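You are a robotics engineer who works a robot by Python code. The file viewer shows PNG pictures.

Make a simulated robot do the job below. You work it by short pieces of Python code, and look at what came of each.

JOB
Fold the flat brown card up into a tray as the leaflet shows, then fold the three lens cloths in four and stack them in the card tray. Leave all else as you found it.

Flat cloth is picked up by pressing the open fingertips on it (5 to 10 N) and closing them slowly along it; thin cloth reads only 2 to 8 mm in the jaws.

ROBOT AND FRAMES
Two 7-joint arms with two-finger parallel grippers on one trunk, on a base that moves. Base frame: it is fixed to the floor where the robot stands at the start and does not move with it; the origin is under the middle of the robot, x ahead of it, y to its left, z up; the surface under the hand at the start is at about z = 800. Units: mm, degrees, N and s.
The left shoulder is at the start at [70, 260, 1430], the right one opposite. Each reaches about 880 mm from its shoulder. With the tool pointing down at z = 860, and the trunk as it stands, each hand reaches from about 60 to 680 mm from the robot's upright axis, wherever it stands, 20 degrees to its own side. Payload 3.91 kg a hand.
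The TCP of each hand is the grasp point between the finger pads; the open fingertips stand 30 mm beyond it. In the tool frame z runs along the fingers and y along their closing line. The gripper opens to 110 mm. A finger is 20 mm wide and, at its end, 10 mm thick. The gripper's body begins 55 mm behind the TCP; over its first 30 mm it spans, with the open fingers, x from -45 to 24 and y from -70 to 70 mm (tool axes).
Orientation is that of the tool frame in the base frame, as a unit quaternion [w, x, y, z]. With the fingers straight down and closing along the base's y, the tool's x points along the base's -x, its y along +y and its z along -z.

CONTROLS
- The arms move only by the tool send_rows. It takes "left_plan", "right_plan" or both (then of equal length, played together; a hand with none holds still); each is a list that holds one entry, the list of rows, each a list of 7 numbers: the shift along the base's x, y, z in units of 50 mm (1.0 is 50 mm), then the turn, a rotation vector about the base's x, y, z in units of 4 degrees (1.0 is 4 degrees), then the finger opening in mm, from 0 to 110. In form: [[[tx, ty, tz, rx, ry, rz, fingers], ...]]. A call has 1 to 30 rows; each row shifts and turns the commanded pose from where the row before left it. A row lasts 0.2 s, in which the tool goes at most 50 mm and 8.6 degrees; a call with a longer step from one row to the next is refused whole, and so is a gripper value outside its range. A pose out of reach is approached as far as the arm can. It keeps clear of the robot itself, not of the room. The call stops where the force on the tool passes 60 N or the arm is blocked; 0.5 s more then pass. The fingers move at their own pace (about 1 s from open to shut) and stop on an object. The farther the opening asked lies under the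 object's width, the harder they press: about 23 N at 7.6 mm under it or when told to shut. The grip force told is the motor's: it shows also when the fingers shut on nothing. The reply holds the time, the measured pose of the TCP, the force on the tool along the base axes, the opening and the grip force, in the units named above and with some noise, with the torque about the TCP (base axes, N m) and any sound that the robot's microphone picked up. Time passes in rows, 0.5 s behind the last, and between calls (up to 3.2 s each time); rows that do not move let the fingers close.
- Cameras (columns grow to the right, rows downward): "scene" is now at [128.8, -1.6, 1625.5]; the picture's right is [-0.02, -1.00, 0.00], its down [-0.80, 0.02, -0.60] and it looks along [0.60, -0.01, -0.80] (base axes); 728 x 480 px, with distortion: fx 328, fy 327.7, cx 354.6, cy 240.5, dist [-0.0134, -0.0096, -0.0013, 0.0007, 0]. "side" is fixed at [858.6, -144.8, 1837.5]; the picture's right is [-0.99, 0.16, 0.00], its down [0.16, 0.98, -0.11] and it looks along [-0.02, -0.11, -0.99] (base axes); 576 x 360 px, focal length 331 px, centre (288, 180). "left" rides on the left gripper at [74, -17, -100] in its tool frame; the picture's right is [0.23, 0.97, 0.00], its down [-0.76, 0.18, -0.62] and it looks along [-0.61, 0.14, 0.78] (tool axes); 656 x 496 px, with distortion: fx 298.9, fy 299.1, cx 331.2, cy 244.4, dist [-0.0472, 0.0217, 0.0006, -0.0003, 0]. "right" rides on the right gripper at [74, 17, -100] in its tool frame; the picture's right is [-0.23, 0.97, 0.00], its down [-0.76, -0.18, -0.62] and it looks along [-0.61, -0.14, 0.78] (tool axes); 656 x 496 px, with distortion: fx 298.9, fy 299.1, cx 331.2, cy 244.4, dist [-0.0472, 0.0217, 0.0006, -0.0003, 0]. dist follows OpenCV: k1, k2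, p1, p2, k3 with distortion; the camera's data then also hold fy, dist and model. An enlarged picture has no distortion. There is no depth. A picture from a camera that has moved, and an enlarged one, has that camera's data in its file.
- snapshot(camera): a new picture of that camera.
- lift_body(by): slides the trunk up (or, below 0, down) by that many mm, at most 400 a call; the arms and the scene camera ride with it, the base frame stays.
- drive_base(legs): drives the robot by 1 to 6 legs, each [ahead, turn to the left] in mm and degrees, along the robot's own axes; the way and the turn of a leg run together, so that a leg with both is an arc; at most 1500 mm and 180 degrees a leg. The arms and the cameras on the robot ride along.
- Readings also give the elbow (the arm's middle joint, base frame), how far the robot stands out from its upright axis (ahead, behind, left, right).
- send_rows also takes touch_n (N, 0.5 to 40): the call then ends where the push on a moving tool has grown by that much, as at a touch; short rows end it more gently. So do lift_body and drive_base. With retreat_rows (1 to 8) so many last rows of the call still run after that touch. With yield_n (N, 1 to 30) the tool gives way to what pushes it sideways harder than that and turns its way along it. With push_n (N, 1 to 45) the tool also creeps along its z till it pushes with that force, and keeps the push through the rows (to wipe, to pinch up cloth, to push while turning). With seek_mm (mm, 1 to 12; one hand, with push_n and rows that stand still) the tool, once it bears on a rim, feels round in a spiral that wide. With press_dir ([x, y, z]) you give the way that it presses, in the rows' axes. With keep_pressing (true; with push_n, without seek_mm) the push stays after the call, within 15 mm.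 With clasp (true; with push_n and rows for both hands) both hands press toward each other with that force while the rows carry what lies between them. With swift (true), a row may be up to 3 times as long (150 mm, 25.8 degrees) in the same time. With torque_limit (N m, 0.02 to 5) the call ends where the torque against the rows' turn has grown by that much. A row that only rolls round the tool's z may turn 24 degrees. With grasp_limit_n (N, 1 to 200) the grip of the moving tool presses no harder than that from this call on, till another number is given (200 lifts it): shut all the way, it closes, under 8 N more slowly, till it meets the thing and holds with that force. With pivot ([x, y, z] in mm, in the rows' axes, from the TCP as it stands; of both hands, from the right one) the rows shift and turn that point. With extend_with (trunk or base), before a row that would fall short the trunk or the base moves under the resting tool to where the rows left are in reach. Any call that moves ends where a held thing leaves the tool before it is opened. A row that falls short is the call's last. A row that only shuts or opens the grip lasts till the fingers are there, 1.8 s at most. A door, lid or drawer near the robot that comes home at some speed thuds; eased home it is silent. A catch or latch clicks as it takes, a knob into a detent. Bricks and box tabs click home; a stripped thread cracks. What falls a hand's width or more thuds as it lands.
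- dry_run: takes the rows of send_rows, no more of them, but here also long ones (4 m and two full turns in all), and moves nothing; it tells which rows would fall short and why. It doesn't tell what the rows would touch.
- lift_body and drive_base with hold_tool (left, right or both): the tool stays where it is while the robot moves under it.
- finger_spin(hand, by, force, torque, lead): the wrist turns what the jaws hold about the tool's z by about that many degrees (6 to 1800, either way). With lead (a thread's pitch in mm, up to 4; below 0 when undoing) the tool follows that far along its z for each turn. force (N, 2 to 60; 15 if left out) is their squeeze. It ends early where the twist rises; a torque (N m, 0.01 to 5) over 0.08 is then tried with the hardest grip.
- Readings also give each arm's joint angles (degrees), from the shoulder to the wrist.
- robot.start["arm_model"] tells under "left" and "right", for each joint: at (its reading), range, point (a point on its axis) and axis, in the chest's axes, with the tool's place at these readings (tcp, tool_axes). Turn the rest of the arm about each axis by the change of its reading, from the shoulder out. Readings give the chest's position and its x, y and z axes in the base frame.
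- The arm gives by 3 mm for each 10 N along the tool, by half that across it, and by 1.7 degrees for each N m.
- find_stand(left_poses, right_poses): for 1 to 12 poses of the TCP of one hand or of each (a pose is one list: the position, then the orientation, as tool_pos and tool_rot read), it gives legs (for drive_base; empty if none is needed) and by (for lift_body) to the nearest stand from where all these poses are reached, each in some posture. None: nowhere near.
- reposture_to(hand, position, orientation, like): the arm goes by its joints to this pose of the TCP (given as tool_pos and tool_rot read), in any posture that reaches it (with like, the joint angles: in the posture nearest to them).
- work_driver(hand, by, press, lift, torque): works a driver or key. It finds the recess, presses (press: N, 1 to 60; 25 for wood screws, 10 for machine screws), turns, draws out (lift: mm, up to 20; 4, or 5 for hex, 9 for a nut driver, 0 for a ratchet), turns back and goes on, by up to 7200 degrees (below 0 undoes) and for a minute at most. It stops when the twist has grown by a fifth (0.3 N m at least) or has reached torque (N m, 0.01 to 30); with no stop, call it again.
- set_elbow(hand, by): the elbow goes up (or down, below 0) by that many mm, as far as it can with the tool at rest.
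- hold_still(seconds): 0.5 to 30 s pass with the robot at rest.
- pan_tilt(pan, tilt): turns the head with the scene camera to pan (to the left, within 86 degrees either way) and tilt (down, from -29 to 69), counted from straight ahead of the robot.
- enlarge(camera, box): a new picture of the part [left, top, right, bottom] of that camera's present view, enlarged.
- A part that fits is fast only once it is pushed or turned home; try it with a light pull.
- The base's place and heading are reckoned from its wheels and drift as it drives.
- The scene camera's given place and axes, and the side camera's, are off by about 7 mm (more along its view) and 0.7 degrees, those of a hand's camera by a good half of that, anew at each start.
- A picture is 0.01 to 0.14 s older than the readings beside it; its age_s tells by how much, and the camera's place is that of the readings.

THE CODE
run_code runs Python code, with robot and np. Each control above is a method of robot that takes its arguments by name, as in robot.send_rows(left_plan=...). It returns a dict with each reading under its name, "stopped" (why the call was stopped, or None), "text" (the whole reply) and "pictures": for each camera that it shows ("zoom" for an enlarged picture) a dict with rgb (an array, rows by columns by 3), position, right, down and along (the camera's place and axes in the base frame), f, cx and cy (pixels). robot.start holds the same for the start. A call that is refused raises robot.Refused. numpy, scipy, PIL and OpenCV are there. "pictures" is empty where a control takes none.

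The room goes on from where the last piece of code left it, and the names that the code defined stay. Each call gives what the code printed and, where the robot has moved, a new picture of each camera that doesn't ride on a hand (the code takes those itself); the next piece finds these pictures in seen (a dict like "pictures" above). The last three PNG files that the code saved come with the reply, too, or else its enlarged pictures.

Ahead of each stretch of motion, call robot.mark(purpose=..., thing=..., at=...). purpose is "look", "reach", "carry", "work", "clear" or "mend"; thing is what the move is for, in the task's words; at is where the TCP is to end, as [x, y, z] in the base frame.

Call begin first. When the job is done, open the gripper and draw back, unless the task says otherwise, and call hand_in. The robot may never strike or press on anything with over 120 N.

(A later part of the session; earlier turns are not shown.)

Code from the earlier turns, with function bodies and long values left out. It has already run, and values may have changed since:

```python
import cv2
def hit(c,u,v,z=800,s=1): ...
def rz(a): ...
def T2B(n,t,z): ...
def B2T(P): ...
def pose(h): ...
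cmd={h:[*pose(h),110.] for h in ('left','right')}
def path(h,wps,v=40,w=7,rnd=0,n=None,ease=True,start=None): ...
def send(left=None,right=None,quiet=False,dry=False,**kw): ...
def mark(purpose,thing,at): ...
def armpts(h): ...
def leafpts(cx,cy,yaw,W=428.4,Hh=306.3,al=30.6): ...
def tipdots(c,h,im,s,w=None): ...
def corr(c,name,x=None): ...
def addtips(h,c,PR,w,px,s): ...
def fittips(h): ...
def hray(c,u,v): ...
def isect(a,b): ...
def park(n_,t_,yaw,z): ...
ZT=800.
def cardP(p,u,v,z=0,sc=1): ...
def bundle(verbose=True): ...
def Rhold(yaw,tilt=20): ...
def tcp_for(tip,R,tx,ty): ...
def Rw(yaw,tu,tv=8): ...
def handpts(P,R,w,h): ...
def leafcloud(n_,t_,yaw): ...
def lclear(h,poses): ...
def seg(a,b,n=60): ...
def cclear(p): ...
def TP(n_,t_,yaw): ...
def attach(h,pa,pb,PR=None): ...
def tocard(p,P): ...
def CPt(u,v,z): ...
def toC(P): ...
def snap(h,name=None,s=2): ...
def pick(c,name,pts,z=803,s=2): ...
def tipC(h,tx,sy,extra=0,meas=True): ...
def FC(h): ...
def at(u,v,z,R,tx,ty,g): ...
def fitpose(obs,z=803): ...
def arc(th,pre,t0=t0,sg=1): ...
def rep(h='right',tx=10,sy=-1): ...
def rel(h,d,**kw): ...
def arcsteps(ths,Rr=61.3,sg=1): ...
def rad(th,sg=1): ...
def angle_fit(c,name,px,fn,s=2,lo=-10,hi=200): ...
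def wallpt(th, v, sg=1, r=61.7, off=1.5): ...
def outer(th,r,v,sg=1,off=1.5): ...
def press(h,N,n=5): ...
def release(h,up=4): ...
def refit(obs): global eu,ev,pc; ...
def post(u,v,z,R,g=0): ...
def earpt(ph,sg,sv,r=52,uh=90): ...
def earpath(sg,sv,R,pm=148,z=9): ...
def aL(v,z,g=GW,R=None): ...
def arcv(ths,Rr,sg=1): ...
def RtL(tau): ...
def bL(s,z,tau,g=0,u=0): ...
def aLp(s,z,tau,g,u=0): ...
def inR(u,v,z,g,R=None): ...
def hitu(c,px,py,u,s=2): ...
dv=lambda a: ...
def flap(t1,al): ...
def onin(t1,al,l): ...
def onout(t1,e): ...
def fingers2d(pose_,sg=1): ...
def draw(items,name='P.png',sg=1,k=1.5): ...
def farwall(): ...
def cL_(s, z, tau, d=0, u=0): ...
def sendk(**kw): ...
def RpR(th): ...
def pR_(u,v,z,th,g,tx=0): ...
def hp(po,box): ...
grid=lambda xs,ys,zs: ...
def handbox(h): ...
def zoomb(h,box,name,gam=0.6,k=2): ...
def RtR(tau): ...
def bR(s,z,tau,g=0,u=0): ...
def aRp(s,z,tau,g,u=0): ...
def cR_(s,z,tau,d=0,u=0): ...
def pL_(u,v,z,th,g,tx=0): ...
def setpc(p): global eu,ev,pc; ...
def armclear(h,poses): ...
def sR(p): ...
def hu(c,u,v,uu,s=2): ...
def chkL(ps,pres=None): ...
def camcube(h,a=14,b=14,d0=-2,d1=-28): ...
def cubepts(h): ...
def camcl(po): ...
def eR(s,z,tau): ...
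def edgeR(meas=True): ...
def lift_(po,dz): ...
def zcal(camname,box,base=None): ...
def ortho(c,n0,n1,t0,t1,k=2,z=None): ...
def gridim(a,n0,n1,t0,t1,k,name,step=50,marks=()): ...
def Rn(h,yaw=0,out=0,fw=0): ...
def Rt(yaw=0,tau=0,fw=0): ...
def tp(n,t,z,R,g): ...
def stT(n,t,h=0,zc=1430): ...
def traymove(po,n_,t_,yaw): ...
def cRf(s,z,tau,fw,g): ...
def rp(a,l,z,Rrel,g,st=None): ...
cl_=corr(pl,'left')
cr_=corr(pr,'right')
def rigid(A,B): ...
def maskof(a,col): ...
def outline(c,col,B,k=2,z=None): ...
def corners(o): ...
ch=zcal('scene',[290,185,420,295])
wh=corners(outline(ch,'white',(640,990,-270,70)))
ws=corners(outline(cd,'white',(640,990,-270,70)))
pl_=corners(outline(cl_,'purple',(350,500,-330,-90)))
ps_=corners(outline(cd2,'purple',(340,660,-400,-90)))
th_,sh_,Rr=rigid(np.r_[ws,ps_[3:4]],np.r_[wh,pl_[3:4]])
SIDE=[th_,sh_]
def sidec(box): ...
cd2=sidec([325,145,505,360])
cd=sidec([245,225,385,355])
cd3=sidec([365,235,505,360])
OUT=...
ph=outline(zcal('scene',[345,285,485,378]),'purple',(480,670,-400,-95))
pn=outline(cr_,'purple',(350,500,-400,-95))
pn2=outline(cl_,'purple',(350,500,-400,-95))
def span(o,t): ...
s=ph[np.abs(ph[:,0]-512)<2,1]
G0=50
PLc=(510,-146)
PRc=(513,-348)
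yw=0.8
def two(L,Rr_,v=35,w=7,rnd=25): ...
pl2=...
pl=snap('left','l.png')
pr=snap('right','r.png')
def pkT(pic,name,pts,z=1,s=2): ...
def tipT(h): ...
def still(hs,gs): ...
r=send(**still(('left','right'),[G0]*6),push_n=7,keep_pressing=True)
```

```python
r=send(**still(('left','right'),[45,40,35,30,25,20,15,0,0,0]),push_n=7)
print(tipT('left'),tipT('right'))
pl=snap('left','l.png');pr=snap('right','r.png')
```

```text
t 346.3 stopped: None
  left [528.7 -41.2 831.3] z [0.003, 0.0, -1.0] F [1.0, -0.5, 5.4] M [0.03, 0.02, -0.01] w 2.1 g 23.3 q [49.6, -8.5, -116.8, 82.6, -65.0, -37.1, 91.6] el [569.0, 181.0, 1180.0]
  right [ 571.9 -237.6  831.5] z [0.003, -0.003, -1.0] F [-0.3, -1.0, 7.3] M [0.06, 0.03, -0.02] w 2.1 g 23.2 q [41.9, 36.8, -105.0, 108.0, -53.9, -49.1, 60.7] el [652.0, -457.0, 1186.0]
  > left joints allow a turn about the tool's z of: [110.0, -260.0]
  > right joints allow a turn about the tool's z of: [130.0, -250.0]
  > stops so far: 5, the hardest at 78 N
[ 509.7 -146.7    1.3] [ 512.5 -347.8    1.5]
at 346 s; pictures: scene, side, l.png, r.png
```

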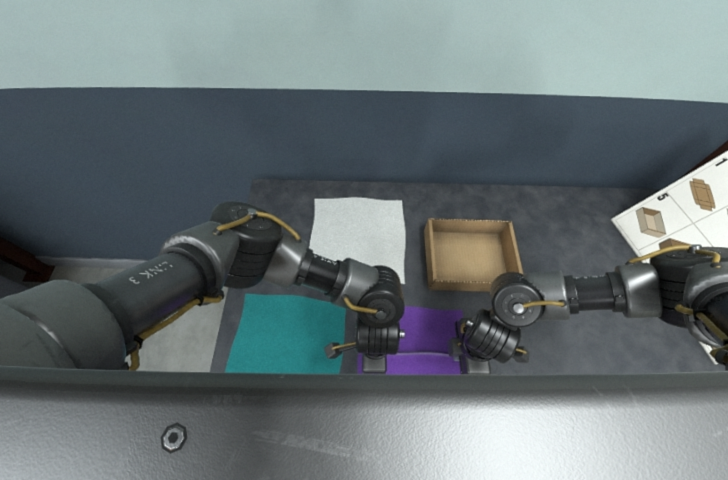

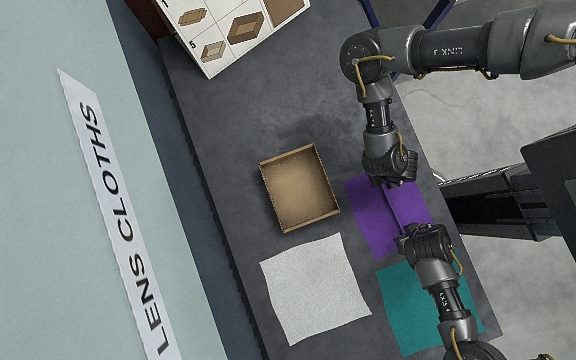

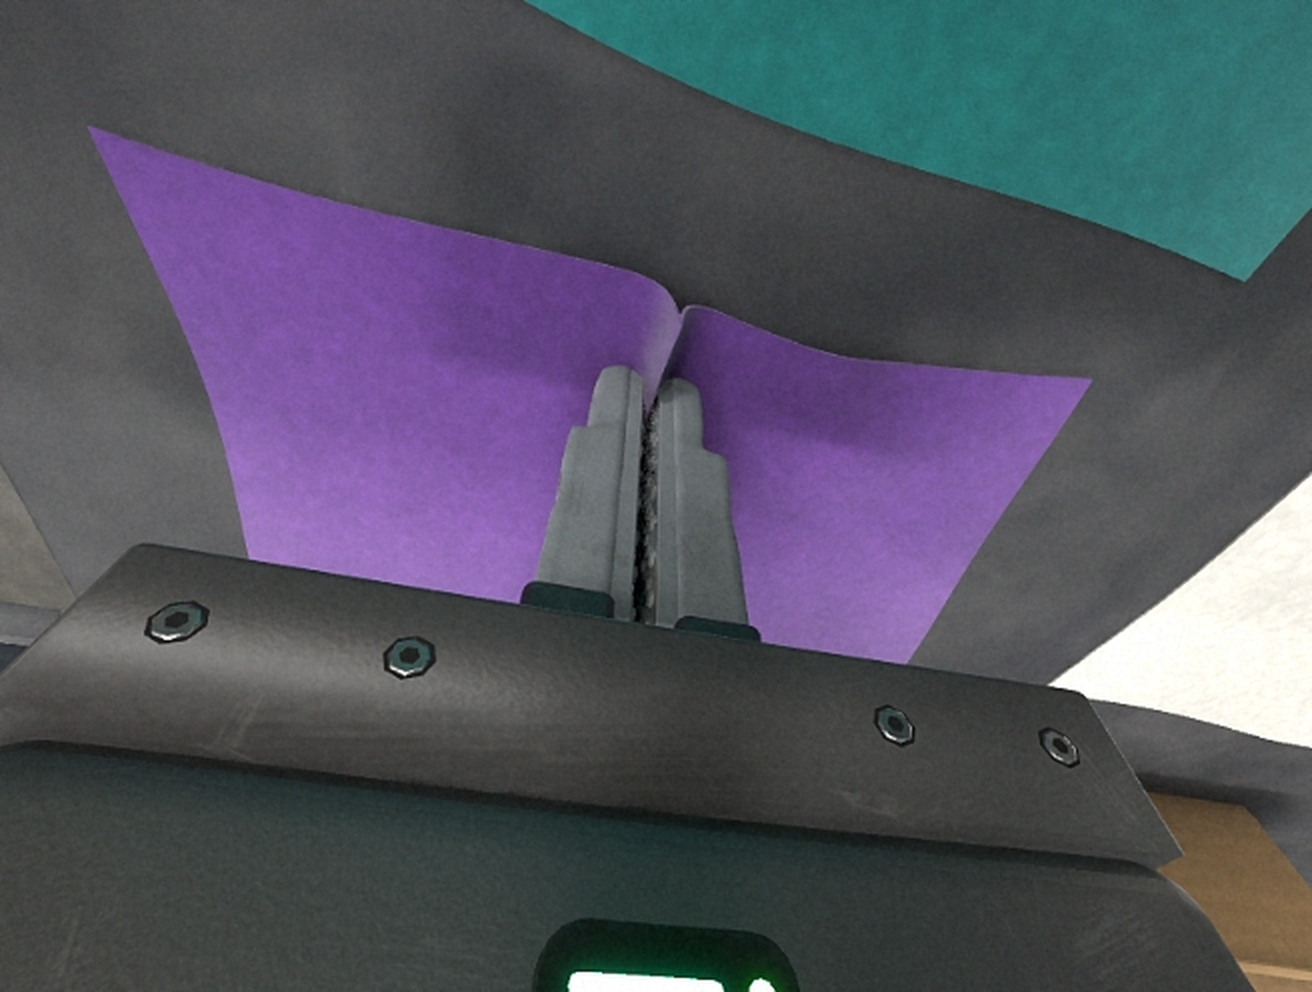

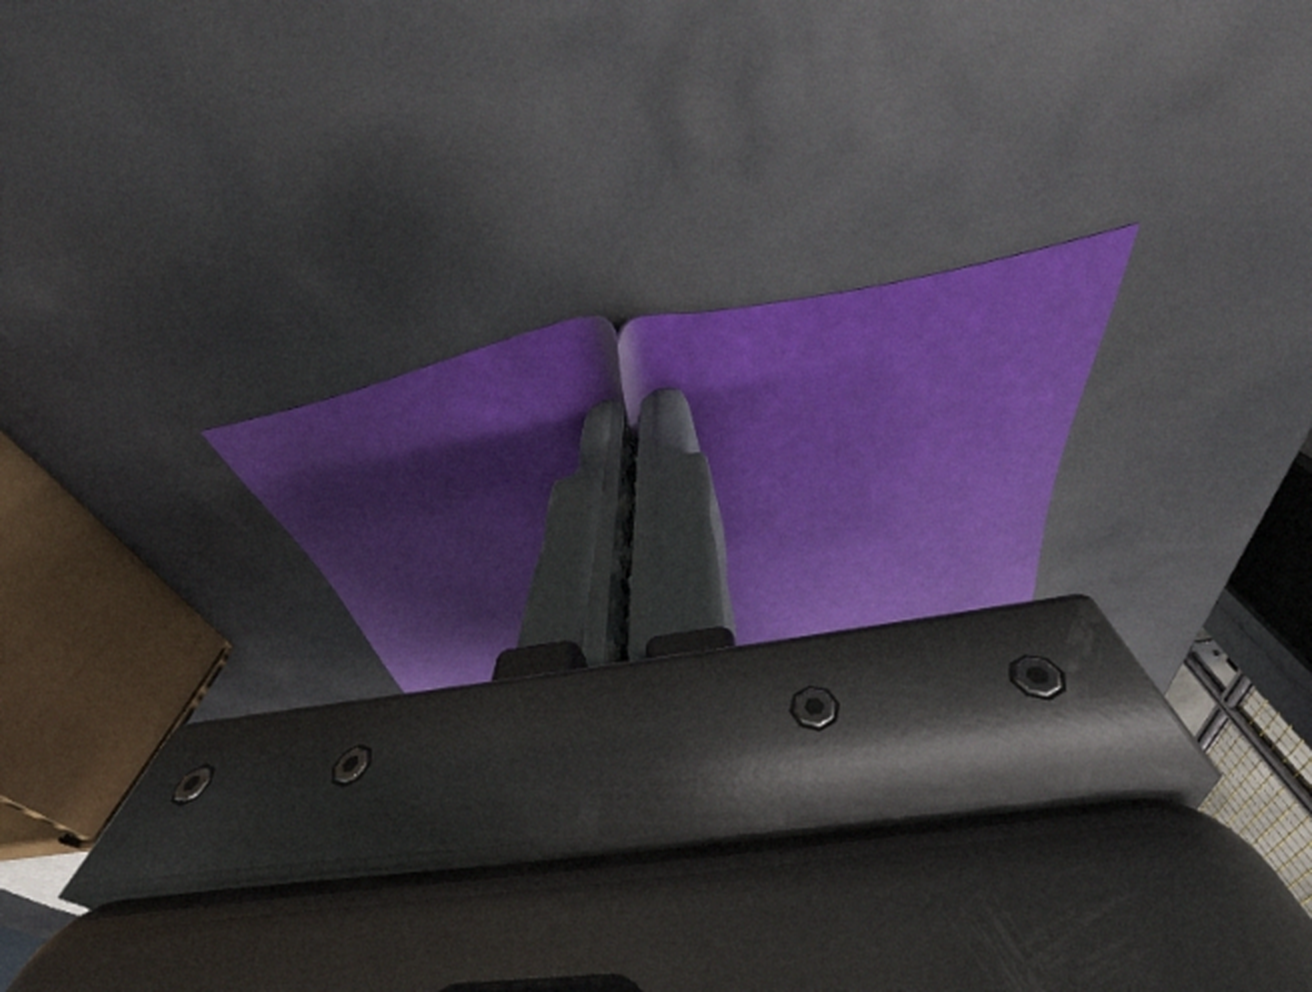

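```python
print(pkT(pl,'left',[(87,125),(1092,379)]),pkT(pr,'right',[(201,432),(1139,222)]))
cmd['left'][2]=0;cmd['right'][2]=0
def both(n,z,fw=0,tc=-247,half=101,yaw=0.8,g=0):
    d=np.array([np.sin(np.radians(yaw)),-np.cos(np.radians(yaw))])*half
    return tp(n-d[0],tc-d[1],z,Rn('left',yaw,0,fw),g),tp(n+d[0],tc+d[1],z,Rn('right',yaw,0,fw),g)
def twoW(W,**k): return two([w_[0] for w_ in W],[w_[1] for w_ in W],**k)
pl2=twoW([both(511,20),both(480,90),both(462,128)],v=18,rnd=15)
r=send(**pl2,dry=True);assert 'every row' in r['text']
mark('work','purple lens cloth',pl2['left'][-1][0])
r=send(**pl2)
pl=snap('left','l.png');pr=snap('right','r.png');zoomb('side',[330,150,490,290],'z.png',0.8,2)
```

```text
[[396.1, -113.0], [612.4, -112.6]] [[621.9, -370.8], [402.7, -373.6]]
every row is in reach
t 348.8 stopped: None
  left [481.2 -50.1 955.3] z [0.002, -0.001, -1.0] F [0.8, -2.5, -0.1] M [-0.06, 0.02, -0.01] w 2.1 g 23.3 q [66.9, -19.0, -121.8, 111.3, -75.8, -29.0, 132.0] el [625.0, 127.0, 1278.0]
  right [ 524.4 -248.5  956.1] z [-0.001, 0.006, -1.0] F [-0.4, 2.0, 0.8] M [0.13, 0.02, 0.0] w 2.1 g 22.5 q [63.4, 25.1, -127.9, 138.5, -74.2, -52.5, 115.0] el [734.0, -372.0, 1255.0]
  > left joints allow a turn about the tool's z of: [300.0, -40.0]
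  > right joints allow a turn about the tool's z of: [60.0, -280.0]
  > stops so far: 5, the hardest at 78 N
at 349 s; pictures: scene, side, l.png, r.png, z.png
```

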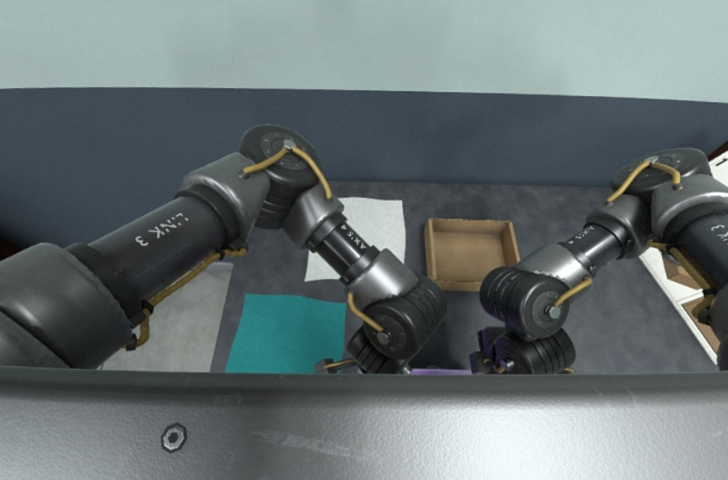

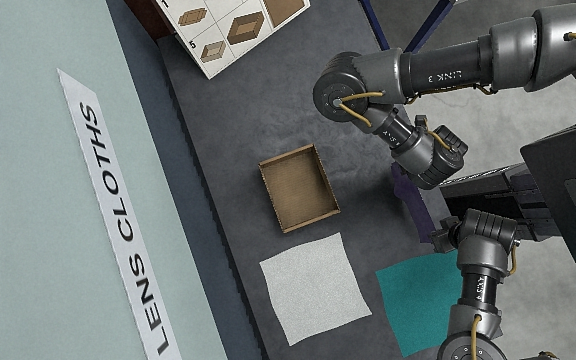

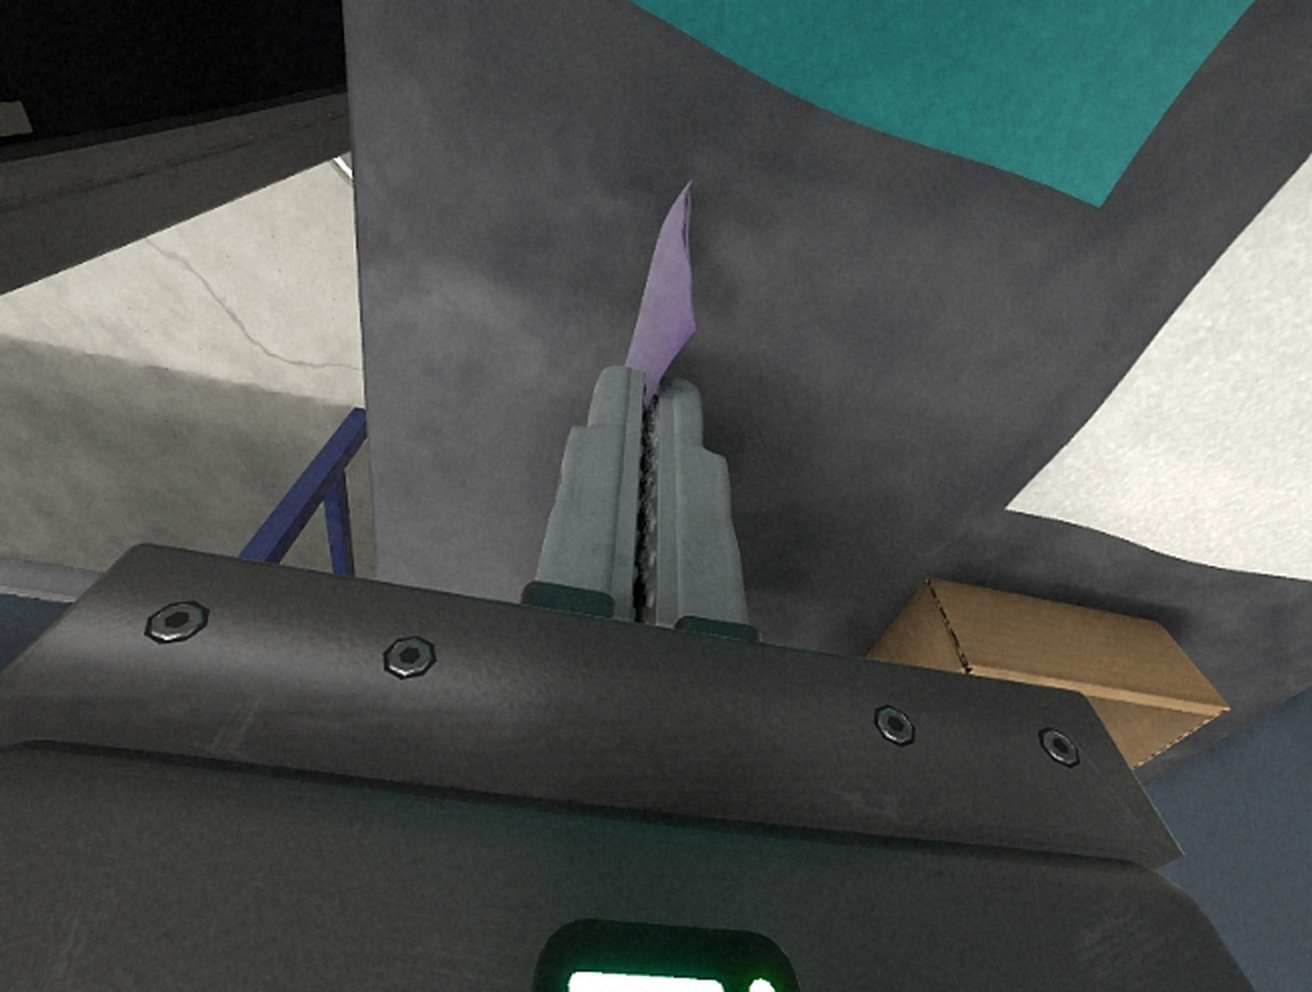

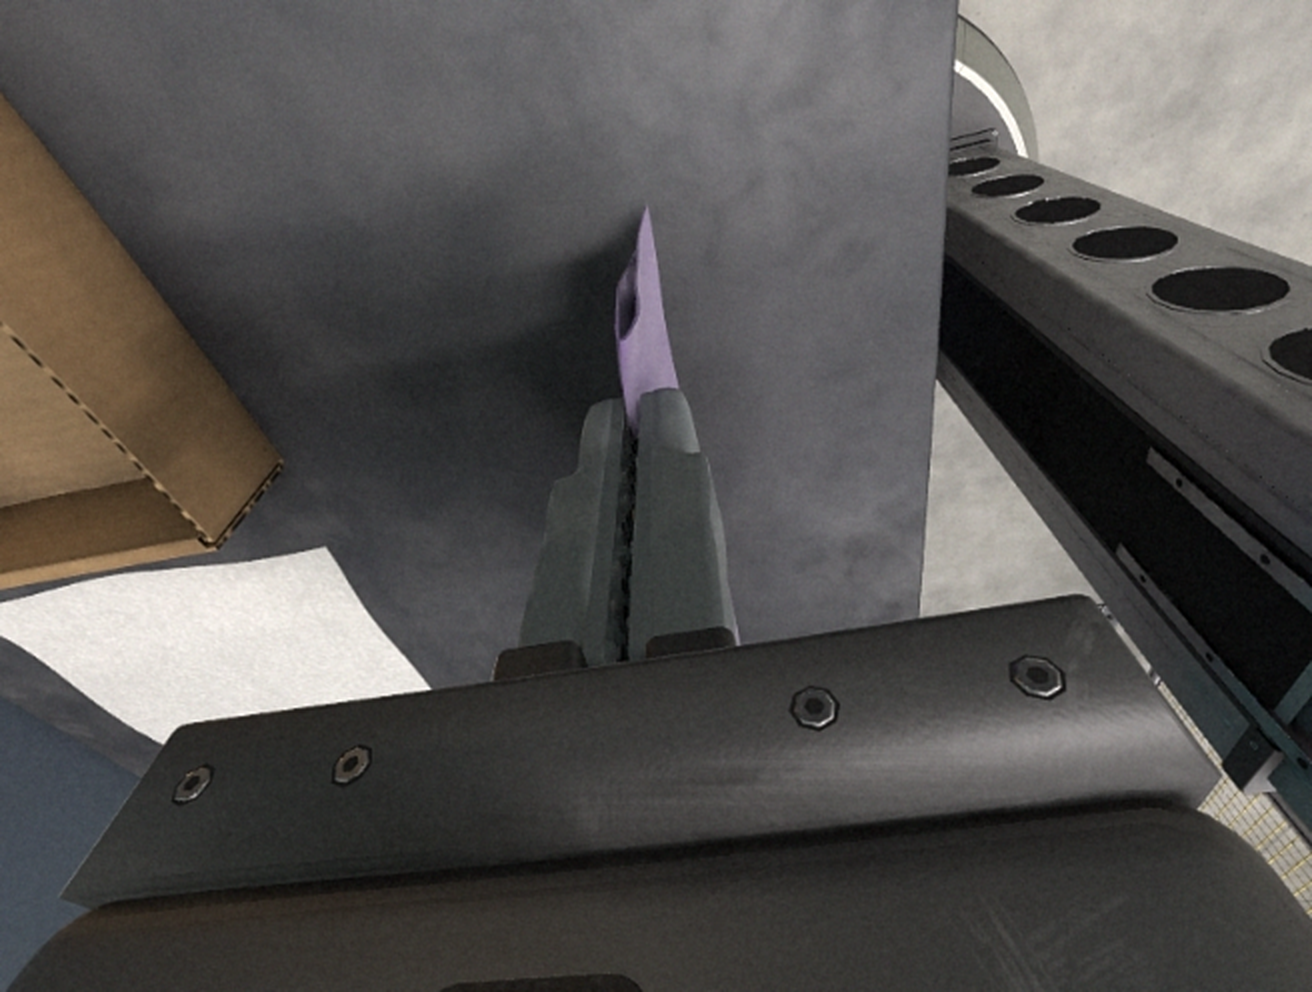

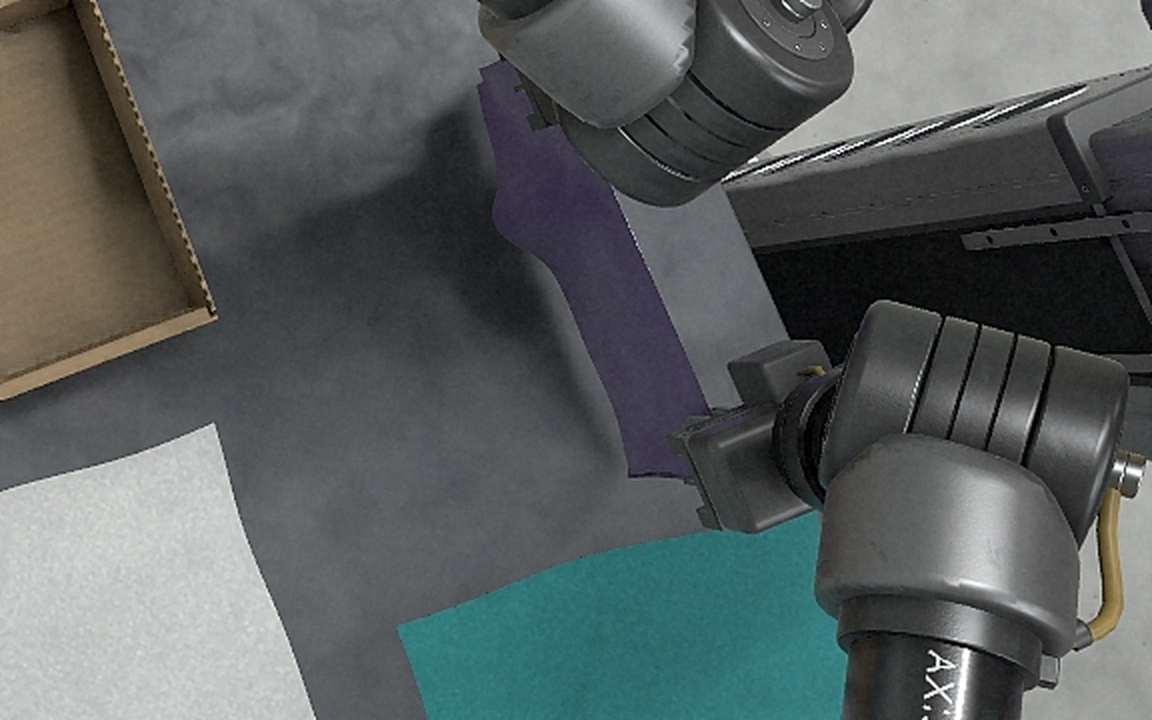

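```python
H=100.2
pl2=twoW([both(472,109,2,half=H),both(532,58,9,half=H),both(586,6,15,half=H)],v=14,rnd=10)
r=send(**pl2,dry=True);assert 'every row' in r['text']
mark('work','purple lens cloth',pl2['left'][-1][0])
r=send(**pl2)
print(tipT('left'),tipT('right'))
pl=snap('left','l.png');pr=snap('right','r.png');zoomb('side',[320,150,480,290],'z.png',0.8,2)
```

```text
every row is in reach
t 352.8 stopped: None
  left [610.6 -24.2 833. ] z [-0.251, -0.05, -0.967] F [0.2, 0.0, -0.1] M [-0.01, 0.01, -0.01] w 2.1 g 23.2 q [57.3, -11.7, -118.4, 60.6, -60.8, -3.9, 75.1] el [600.0, 167.0, 1222.0]
  right [ 653.2 -220.4  833.5] z [-0.254, -0.053, -0.966] F [-0.2, -0.6, 0.5] M [0.1, -0.04, -0.02] w 2.1 g 23.1 q [58.7, 27.7, -115.9, 89.0, -55.9, -13.7, 60.9] el [720.0, -388.0, 1239.0]
  > left joints allow a turn about the tool's z of: [260.0, -130.0]
  > right joints allow a turn about the tool's z of: [120.0, -240.0]
  > stops so far: 5, the hardest at 78 N
[ 585.6 -146.4    4. ] [ 587.8 -347.3    4.5]
at 353 s; pictures: scene, side, l.png, r.png, z.png
```

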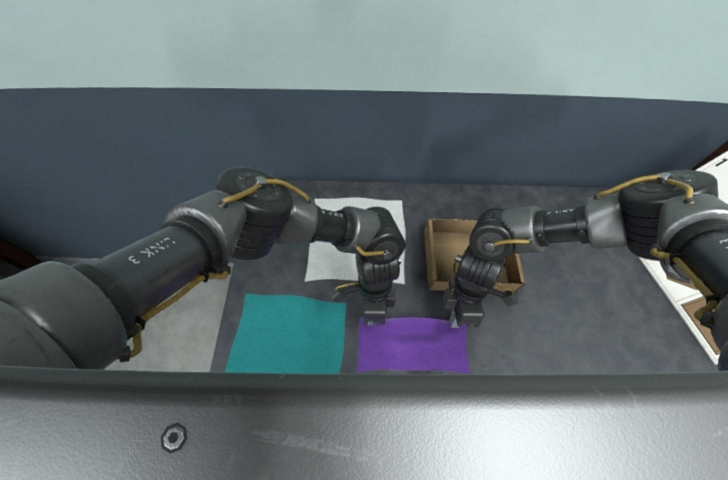

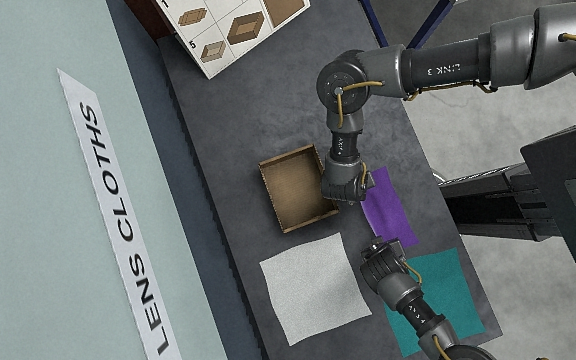

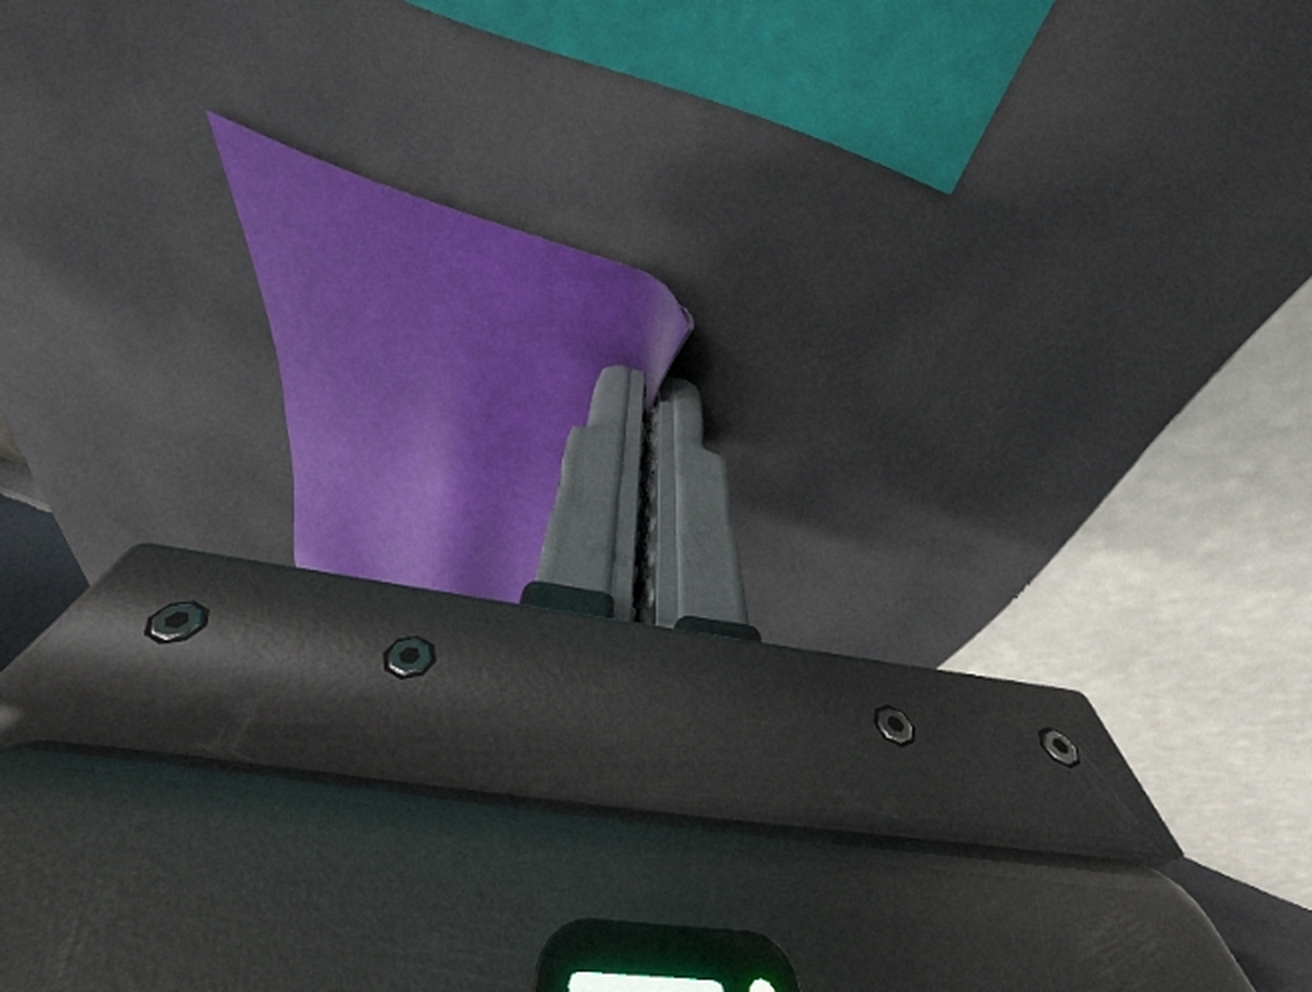

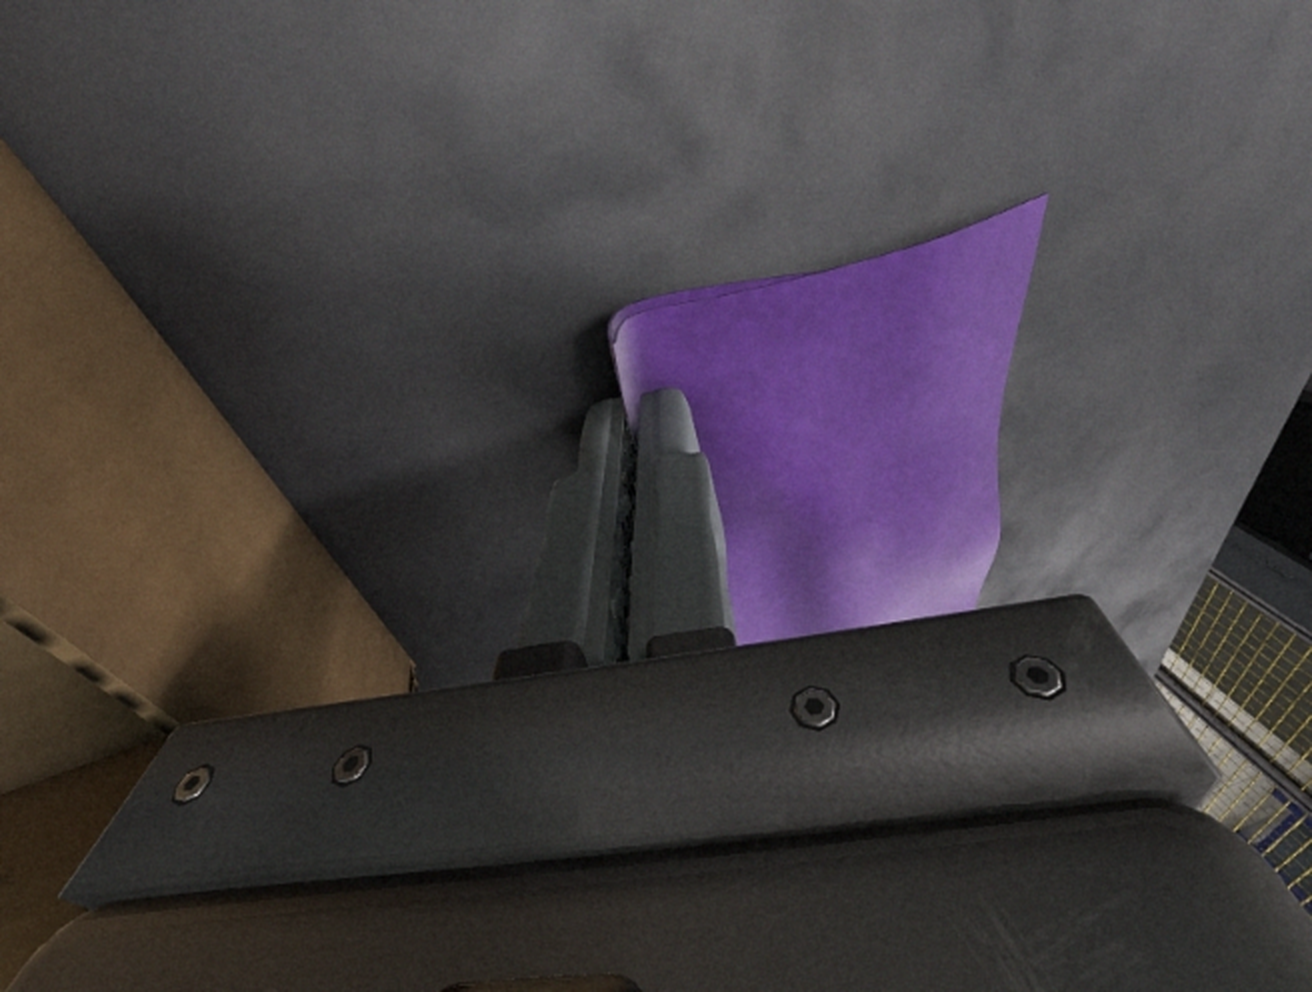

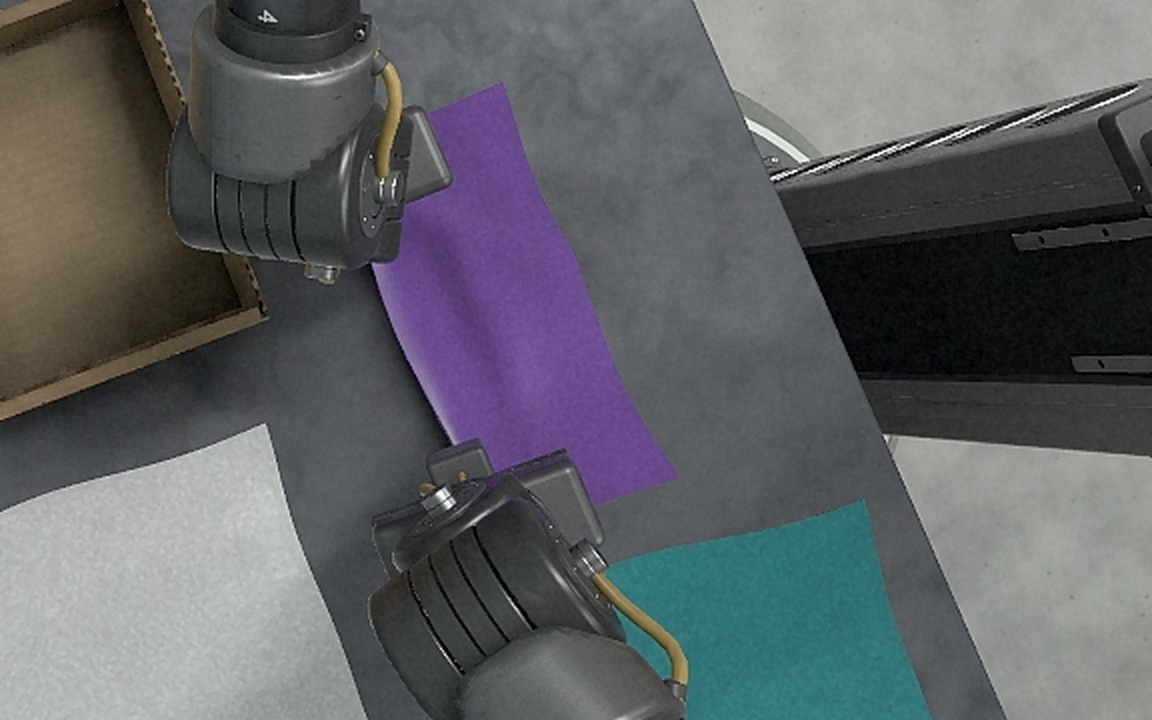

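```python
zoomb('scene',[352,305,476,380],'z.png',0.7,2)
zoomb('right',[380,80,540,320],'r.png',0.7,2)
zoomb('left',[90,40,300,300],'l.png',0.7,2)
```

```text
at 353 s; pictures: z.png, r.png, l.png
```

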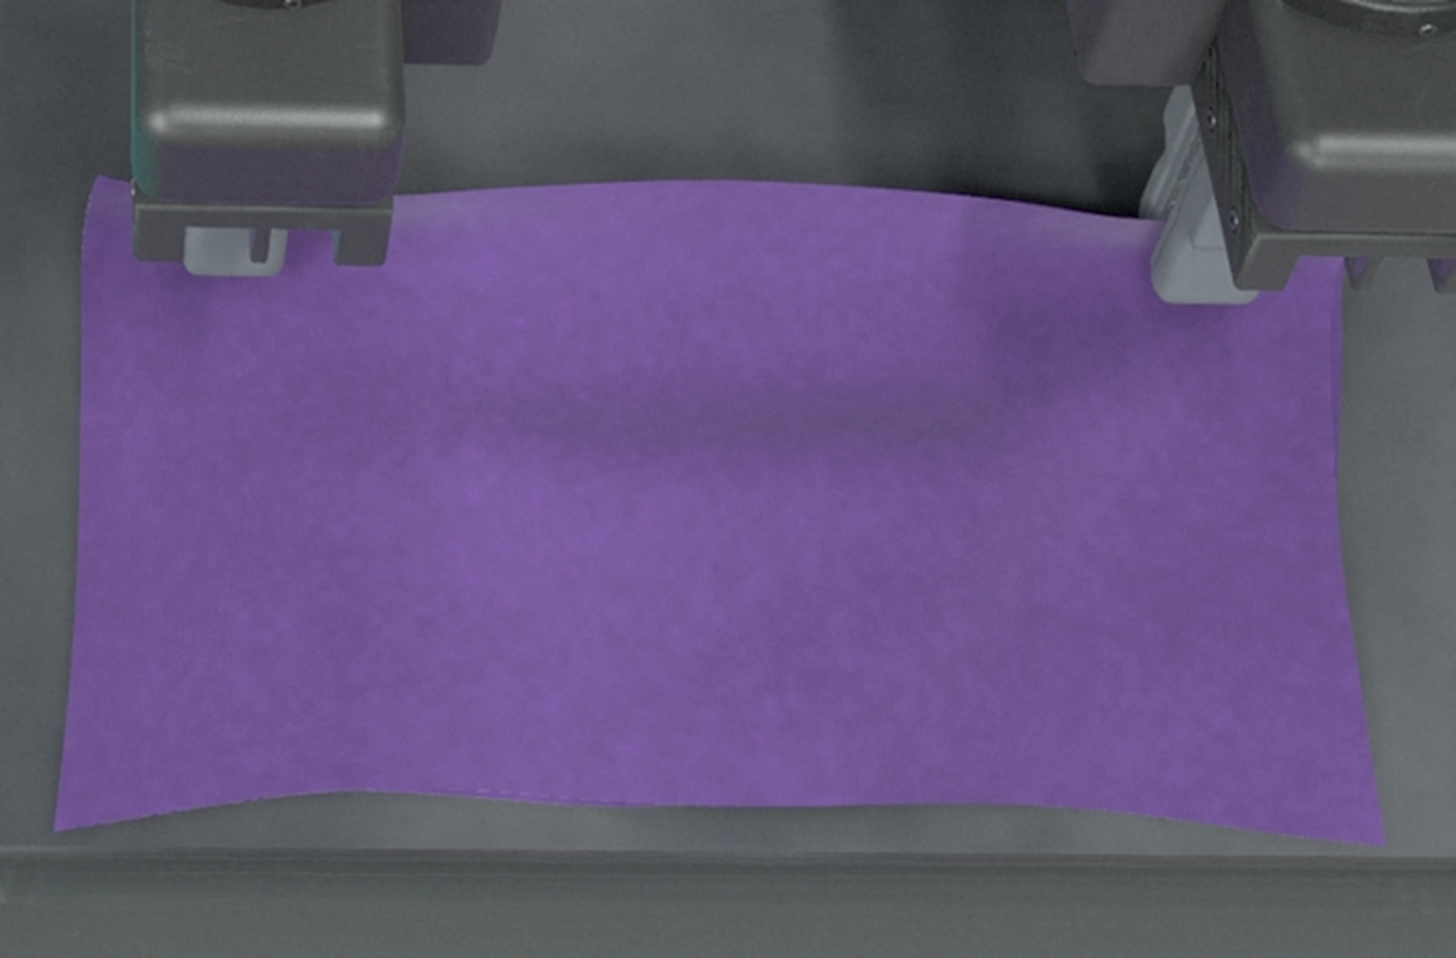

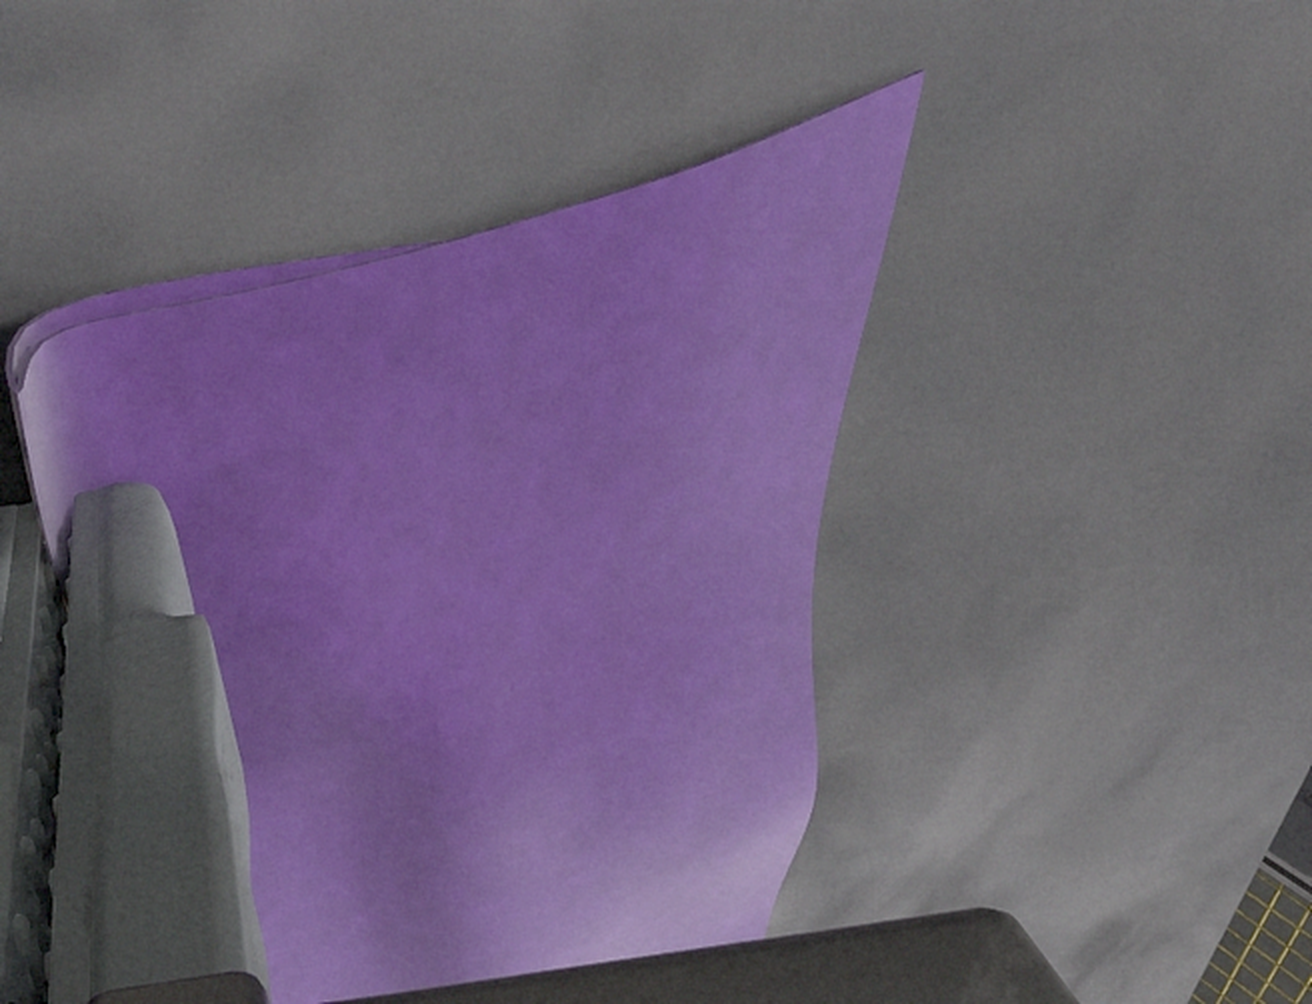

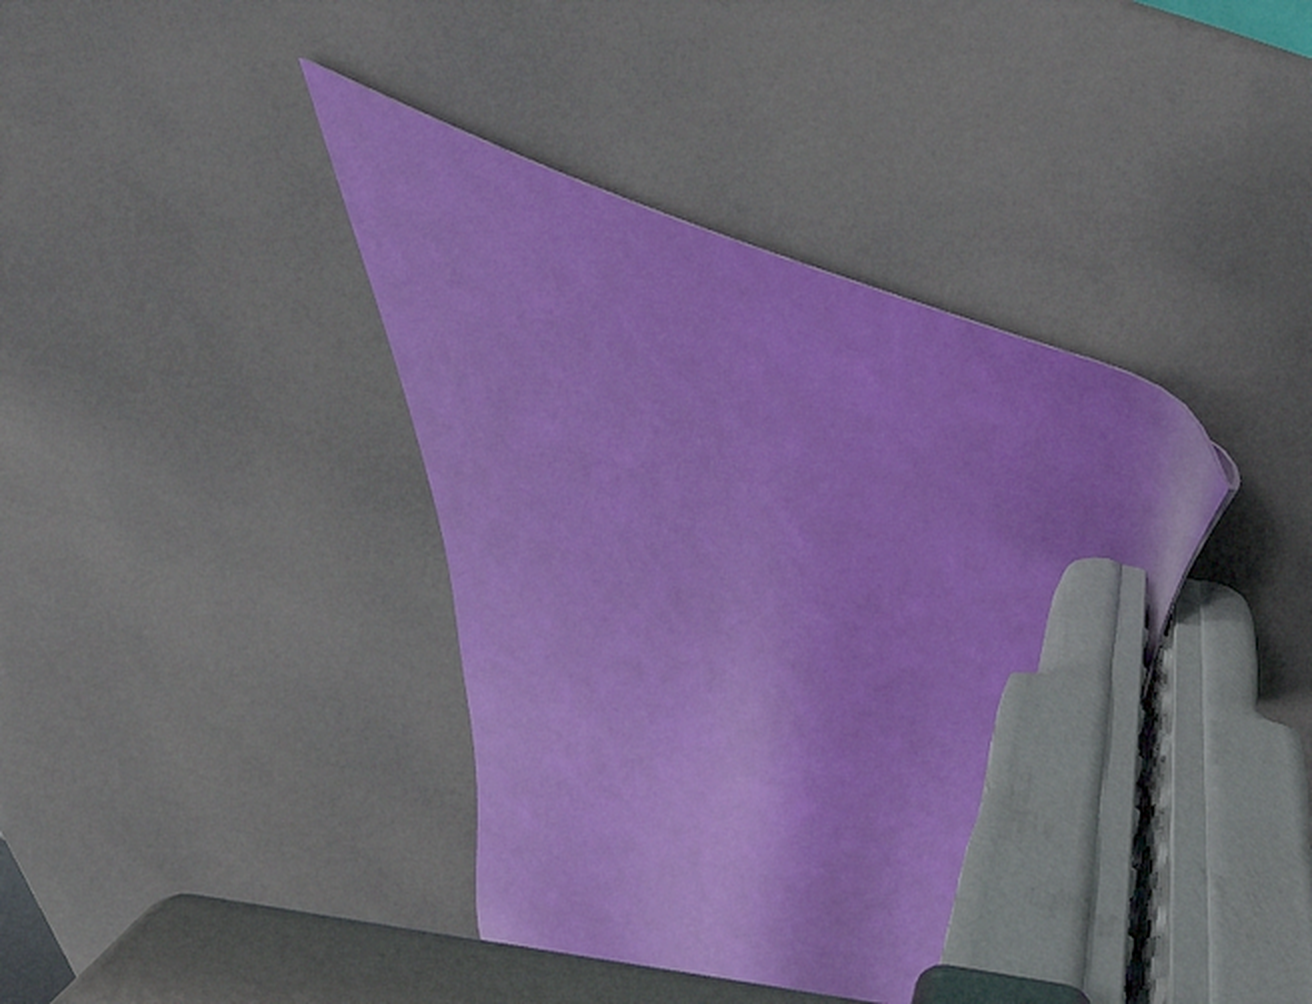

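```python
def letgo(n,half=H,tc=-247,fw=15,yaw=0.8):
    a=both(n,6,fw,tc,half,yaw,14);b=both(n+2,7,fw,tc,half,yaw,28);c=both(n+12,22,fw,tc,half,yaw,34);d=both(n+14,48,fw-4,tc,half,yaw,44)
    return [a,b,b,c,d]
S=letgo(586)
Ls=[s[0] for s in S];Rs=[s[1] for s in S]
hovL=tp(520,110,110,Rn('left',-2,6),G0);hovR=tp(540,-245,38,Rt(0.8),G0)
n=14
Lp=path('left',[tp(590,-110,85,Rn('left',0,4,6),G0),hovL],n=n,rnd=25,start=Ls[-1])
Rp=path('right',[tp(575,-320,70,rz(-25)@Rn('right',0.8,0,4),G0),hovR],n=n,rnd=20,start=Rs[-1])
r=send(left=Ls+Lp,right=Rs+Rp,dry=True);assert 'every row' in r['text']
mark('clear','purple lens cloth',Rs[-1][0])
r=send(left=Ls,right=Rs,quiet=True)
mark('reach','purple lens cloth',hovR[0])
r=send(left=Lp,right=Rp)
pl=snap('left','l.png');pr=snap('right','r.png');zoomb('side',[320,150,480,290],'z.png',0.8,2)
```

```text
every row is in reach
t 358.1 stopped: None
  left [486.8 214.9 937.8] z [0.014, -0.098, -0.995] F [0.2, -0.2, -0.2] M [0.04, 0.03, -0.01] w 49.4 g 0.1 q [65.7, 38.0, -121.3, 126.8, -53.6, -40.9, 74.7] el [509.0, 470.0, 1287.0]
  right [ 578.4 -132.2  866.5] z [0.0, 0.0, -1.0] F [-0.1, -0.9, 0.3] M [0.13, -0.02, 0.01] w 50.5 g 0.1 q [43.9, 20.6, -96.8, 105.0, -77.5, -47.5, 172.4] el [671.0, -351.0, 1166.0]
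  > left joints allow a turn about the tool's z of: [240.0, -100.0]
  > right joints allow a turn about the tool's z of: [0.0, -360.0]
  > stops so far: 5, the hardest at 78 N
at 358 s; pictures: scene, side, l.png, r.png, z.png
```

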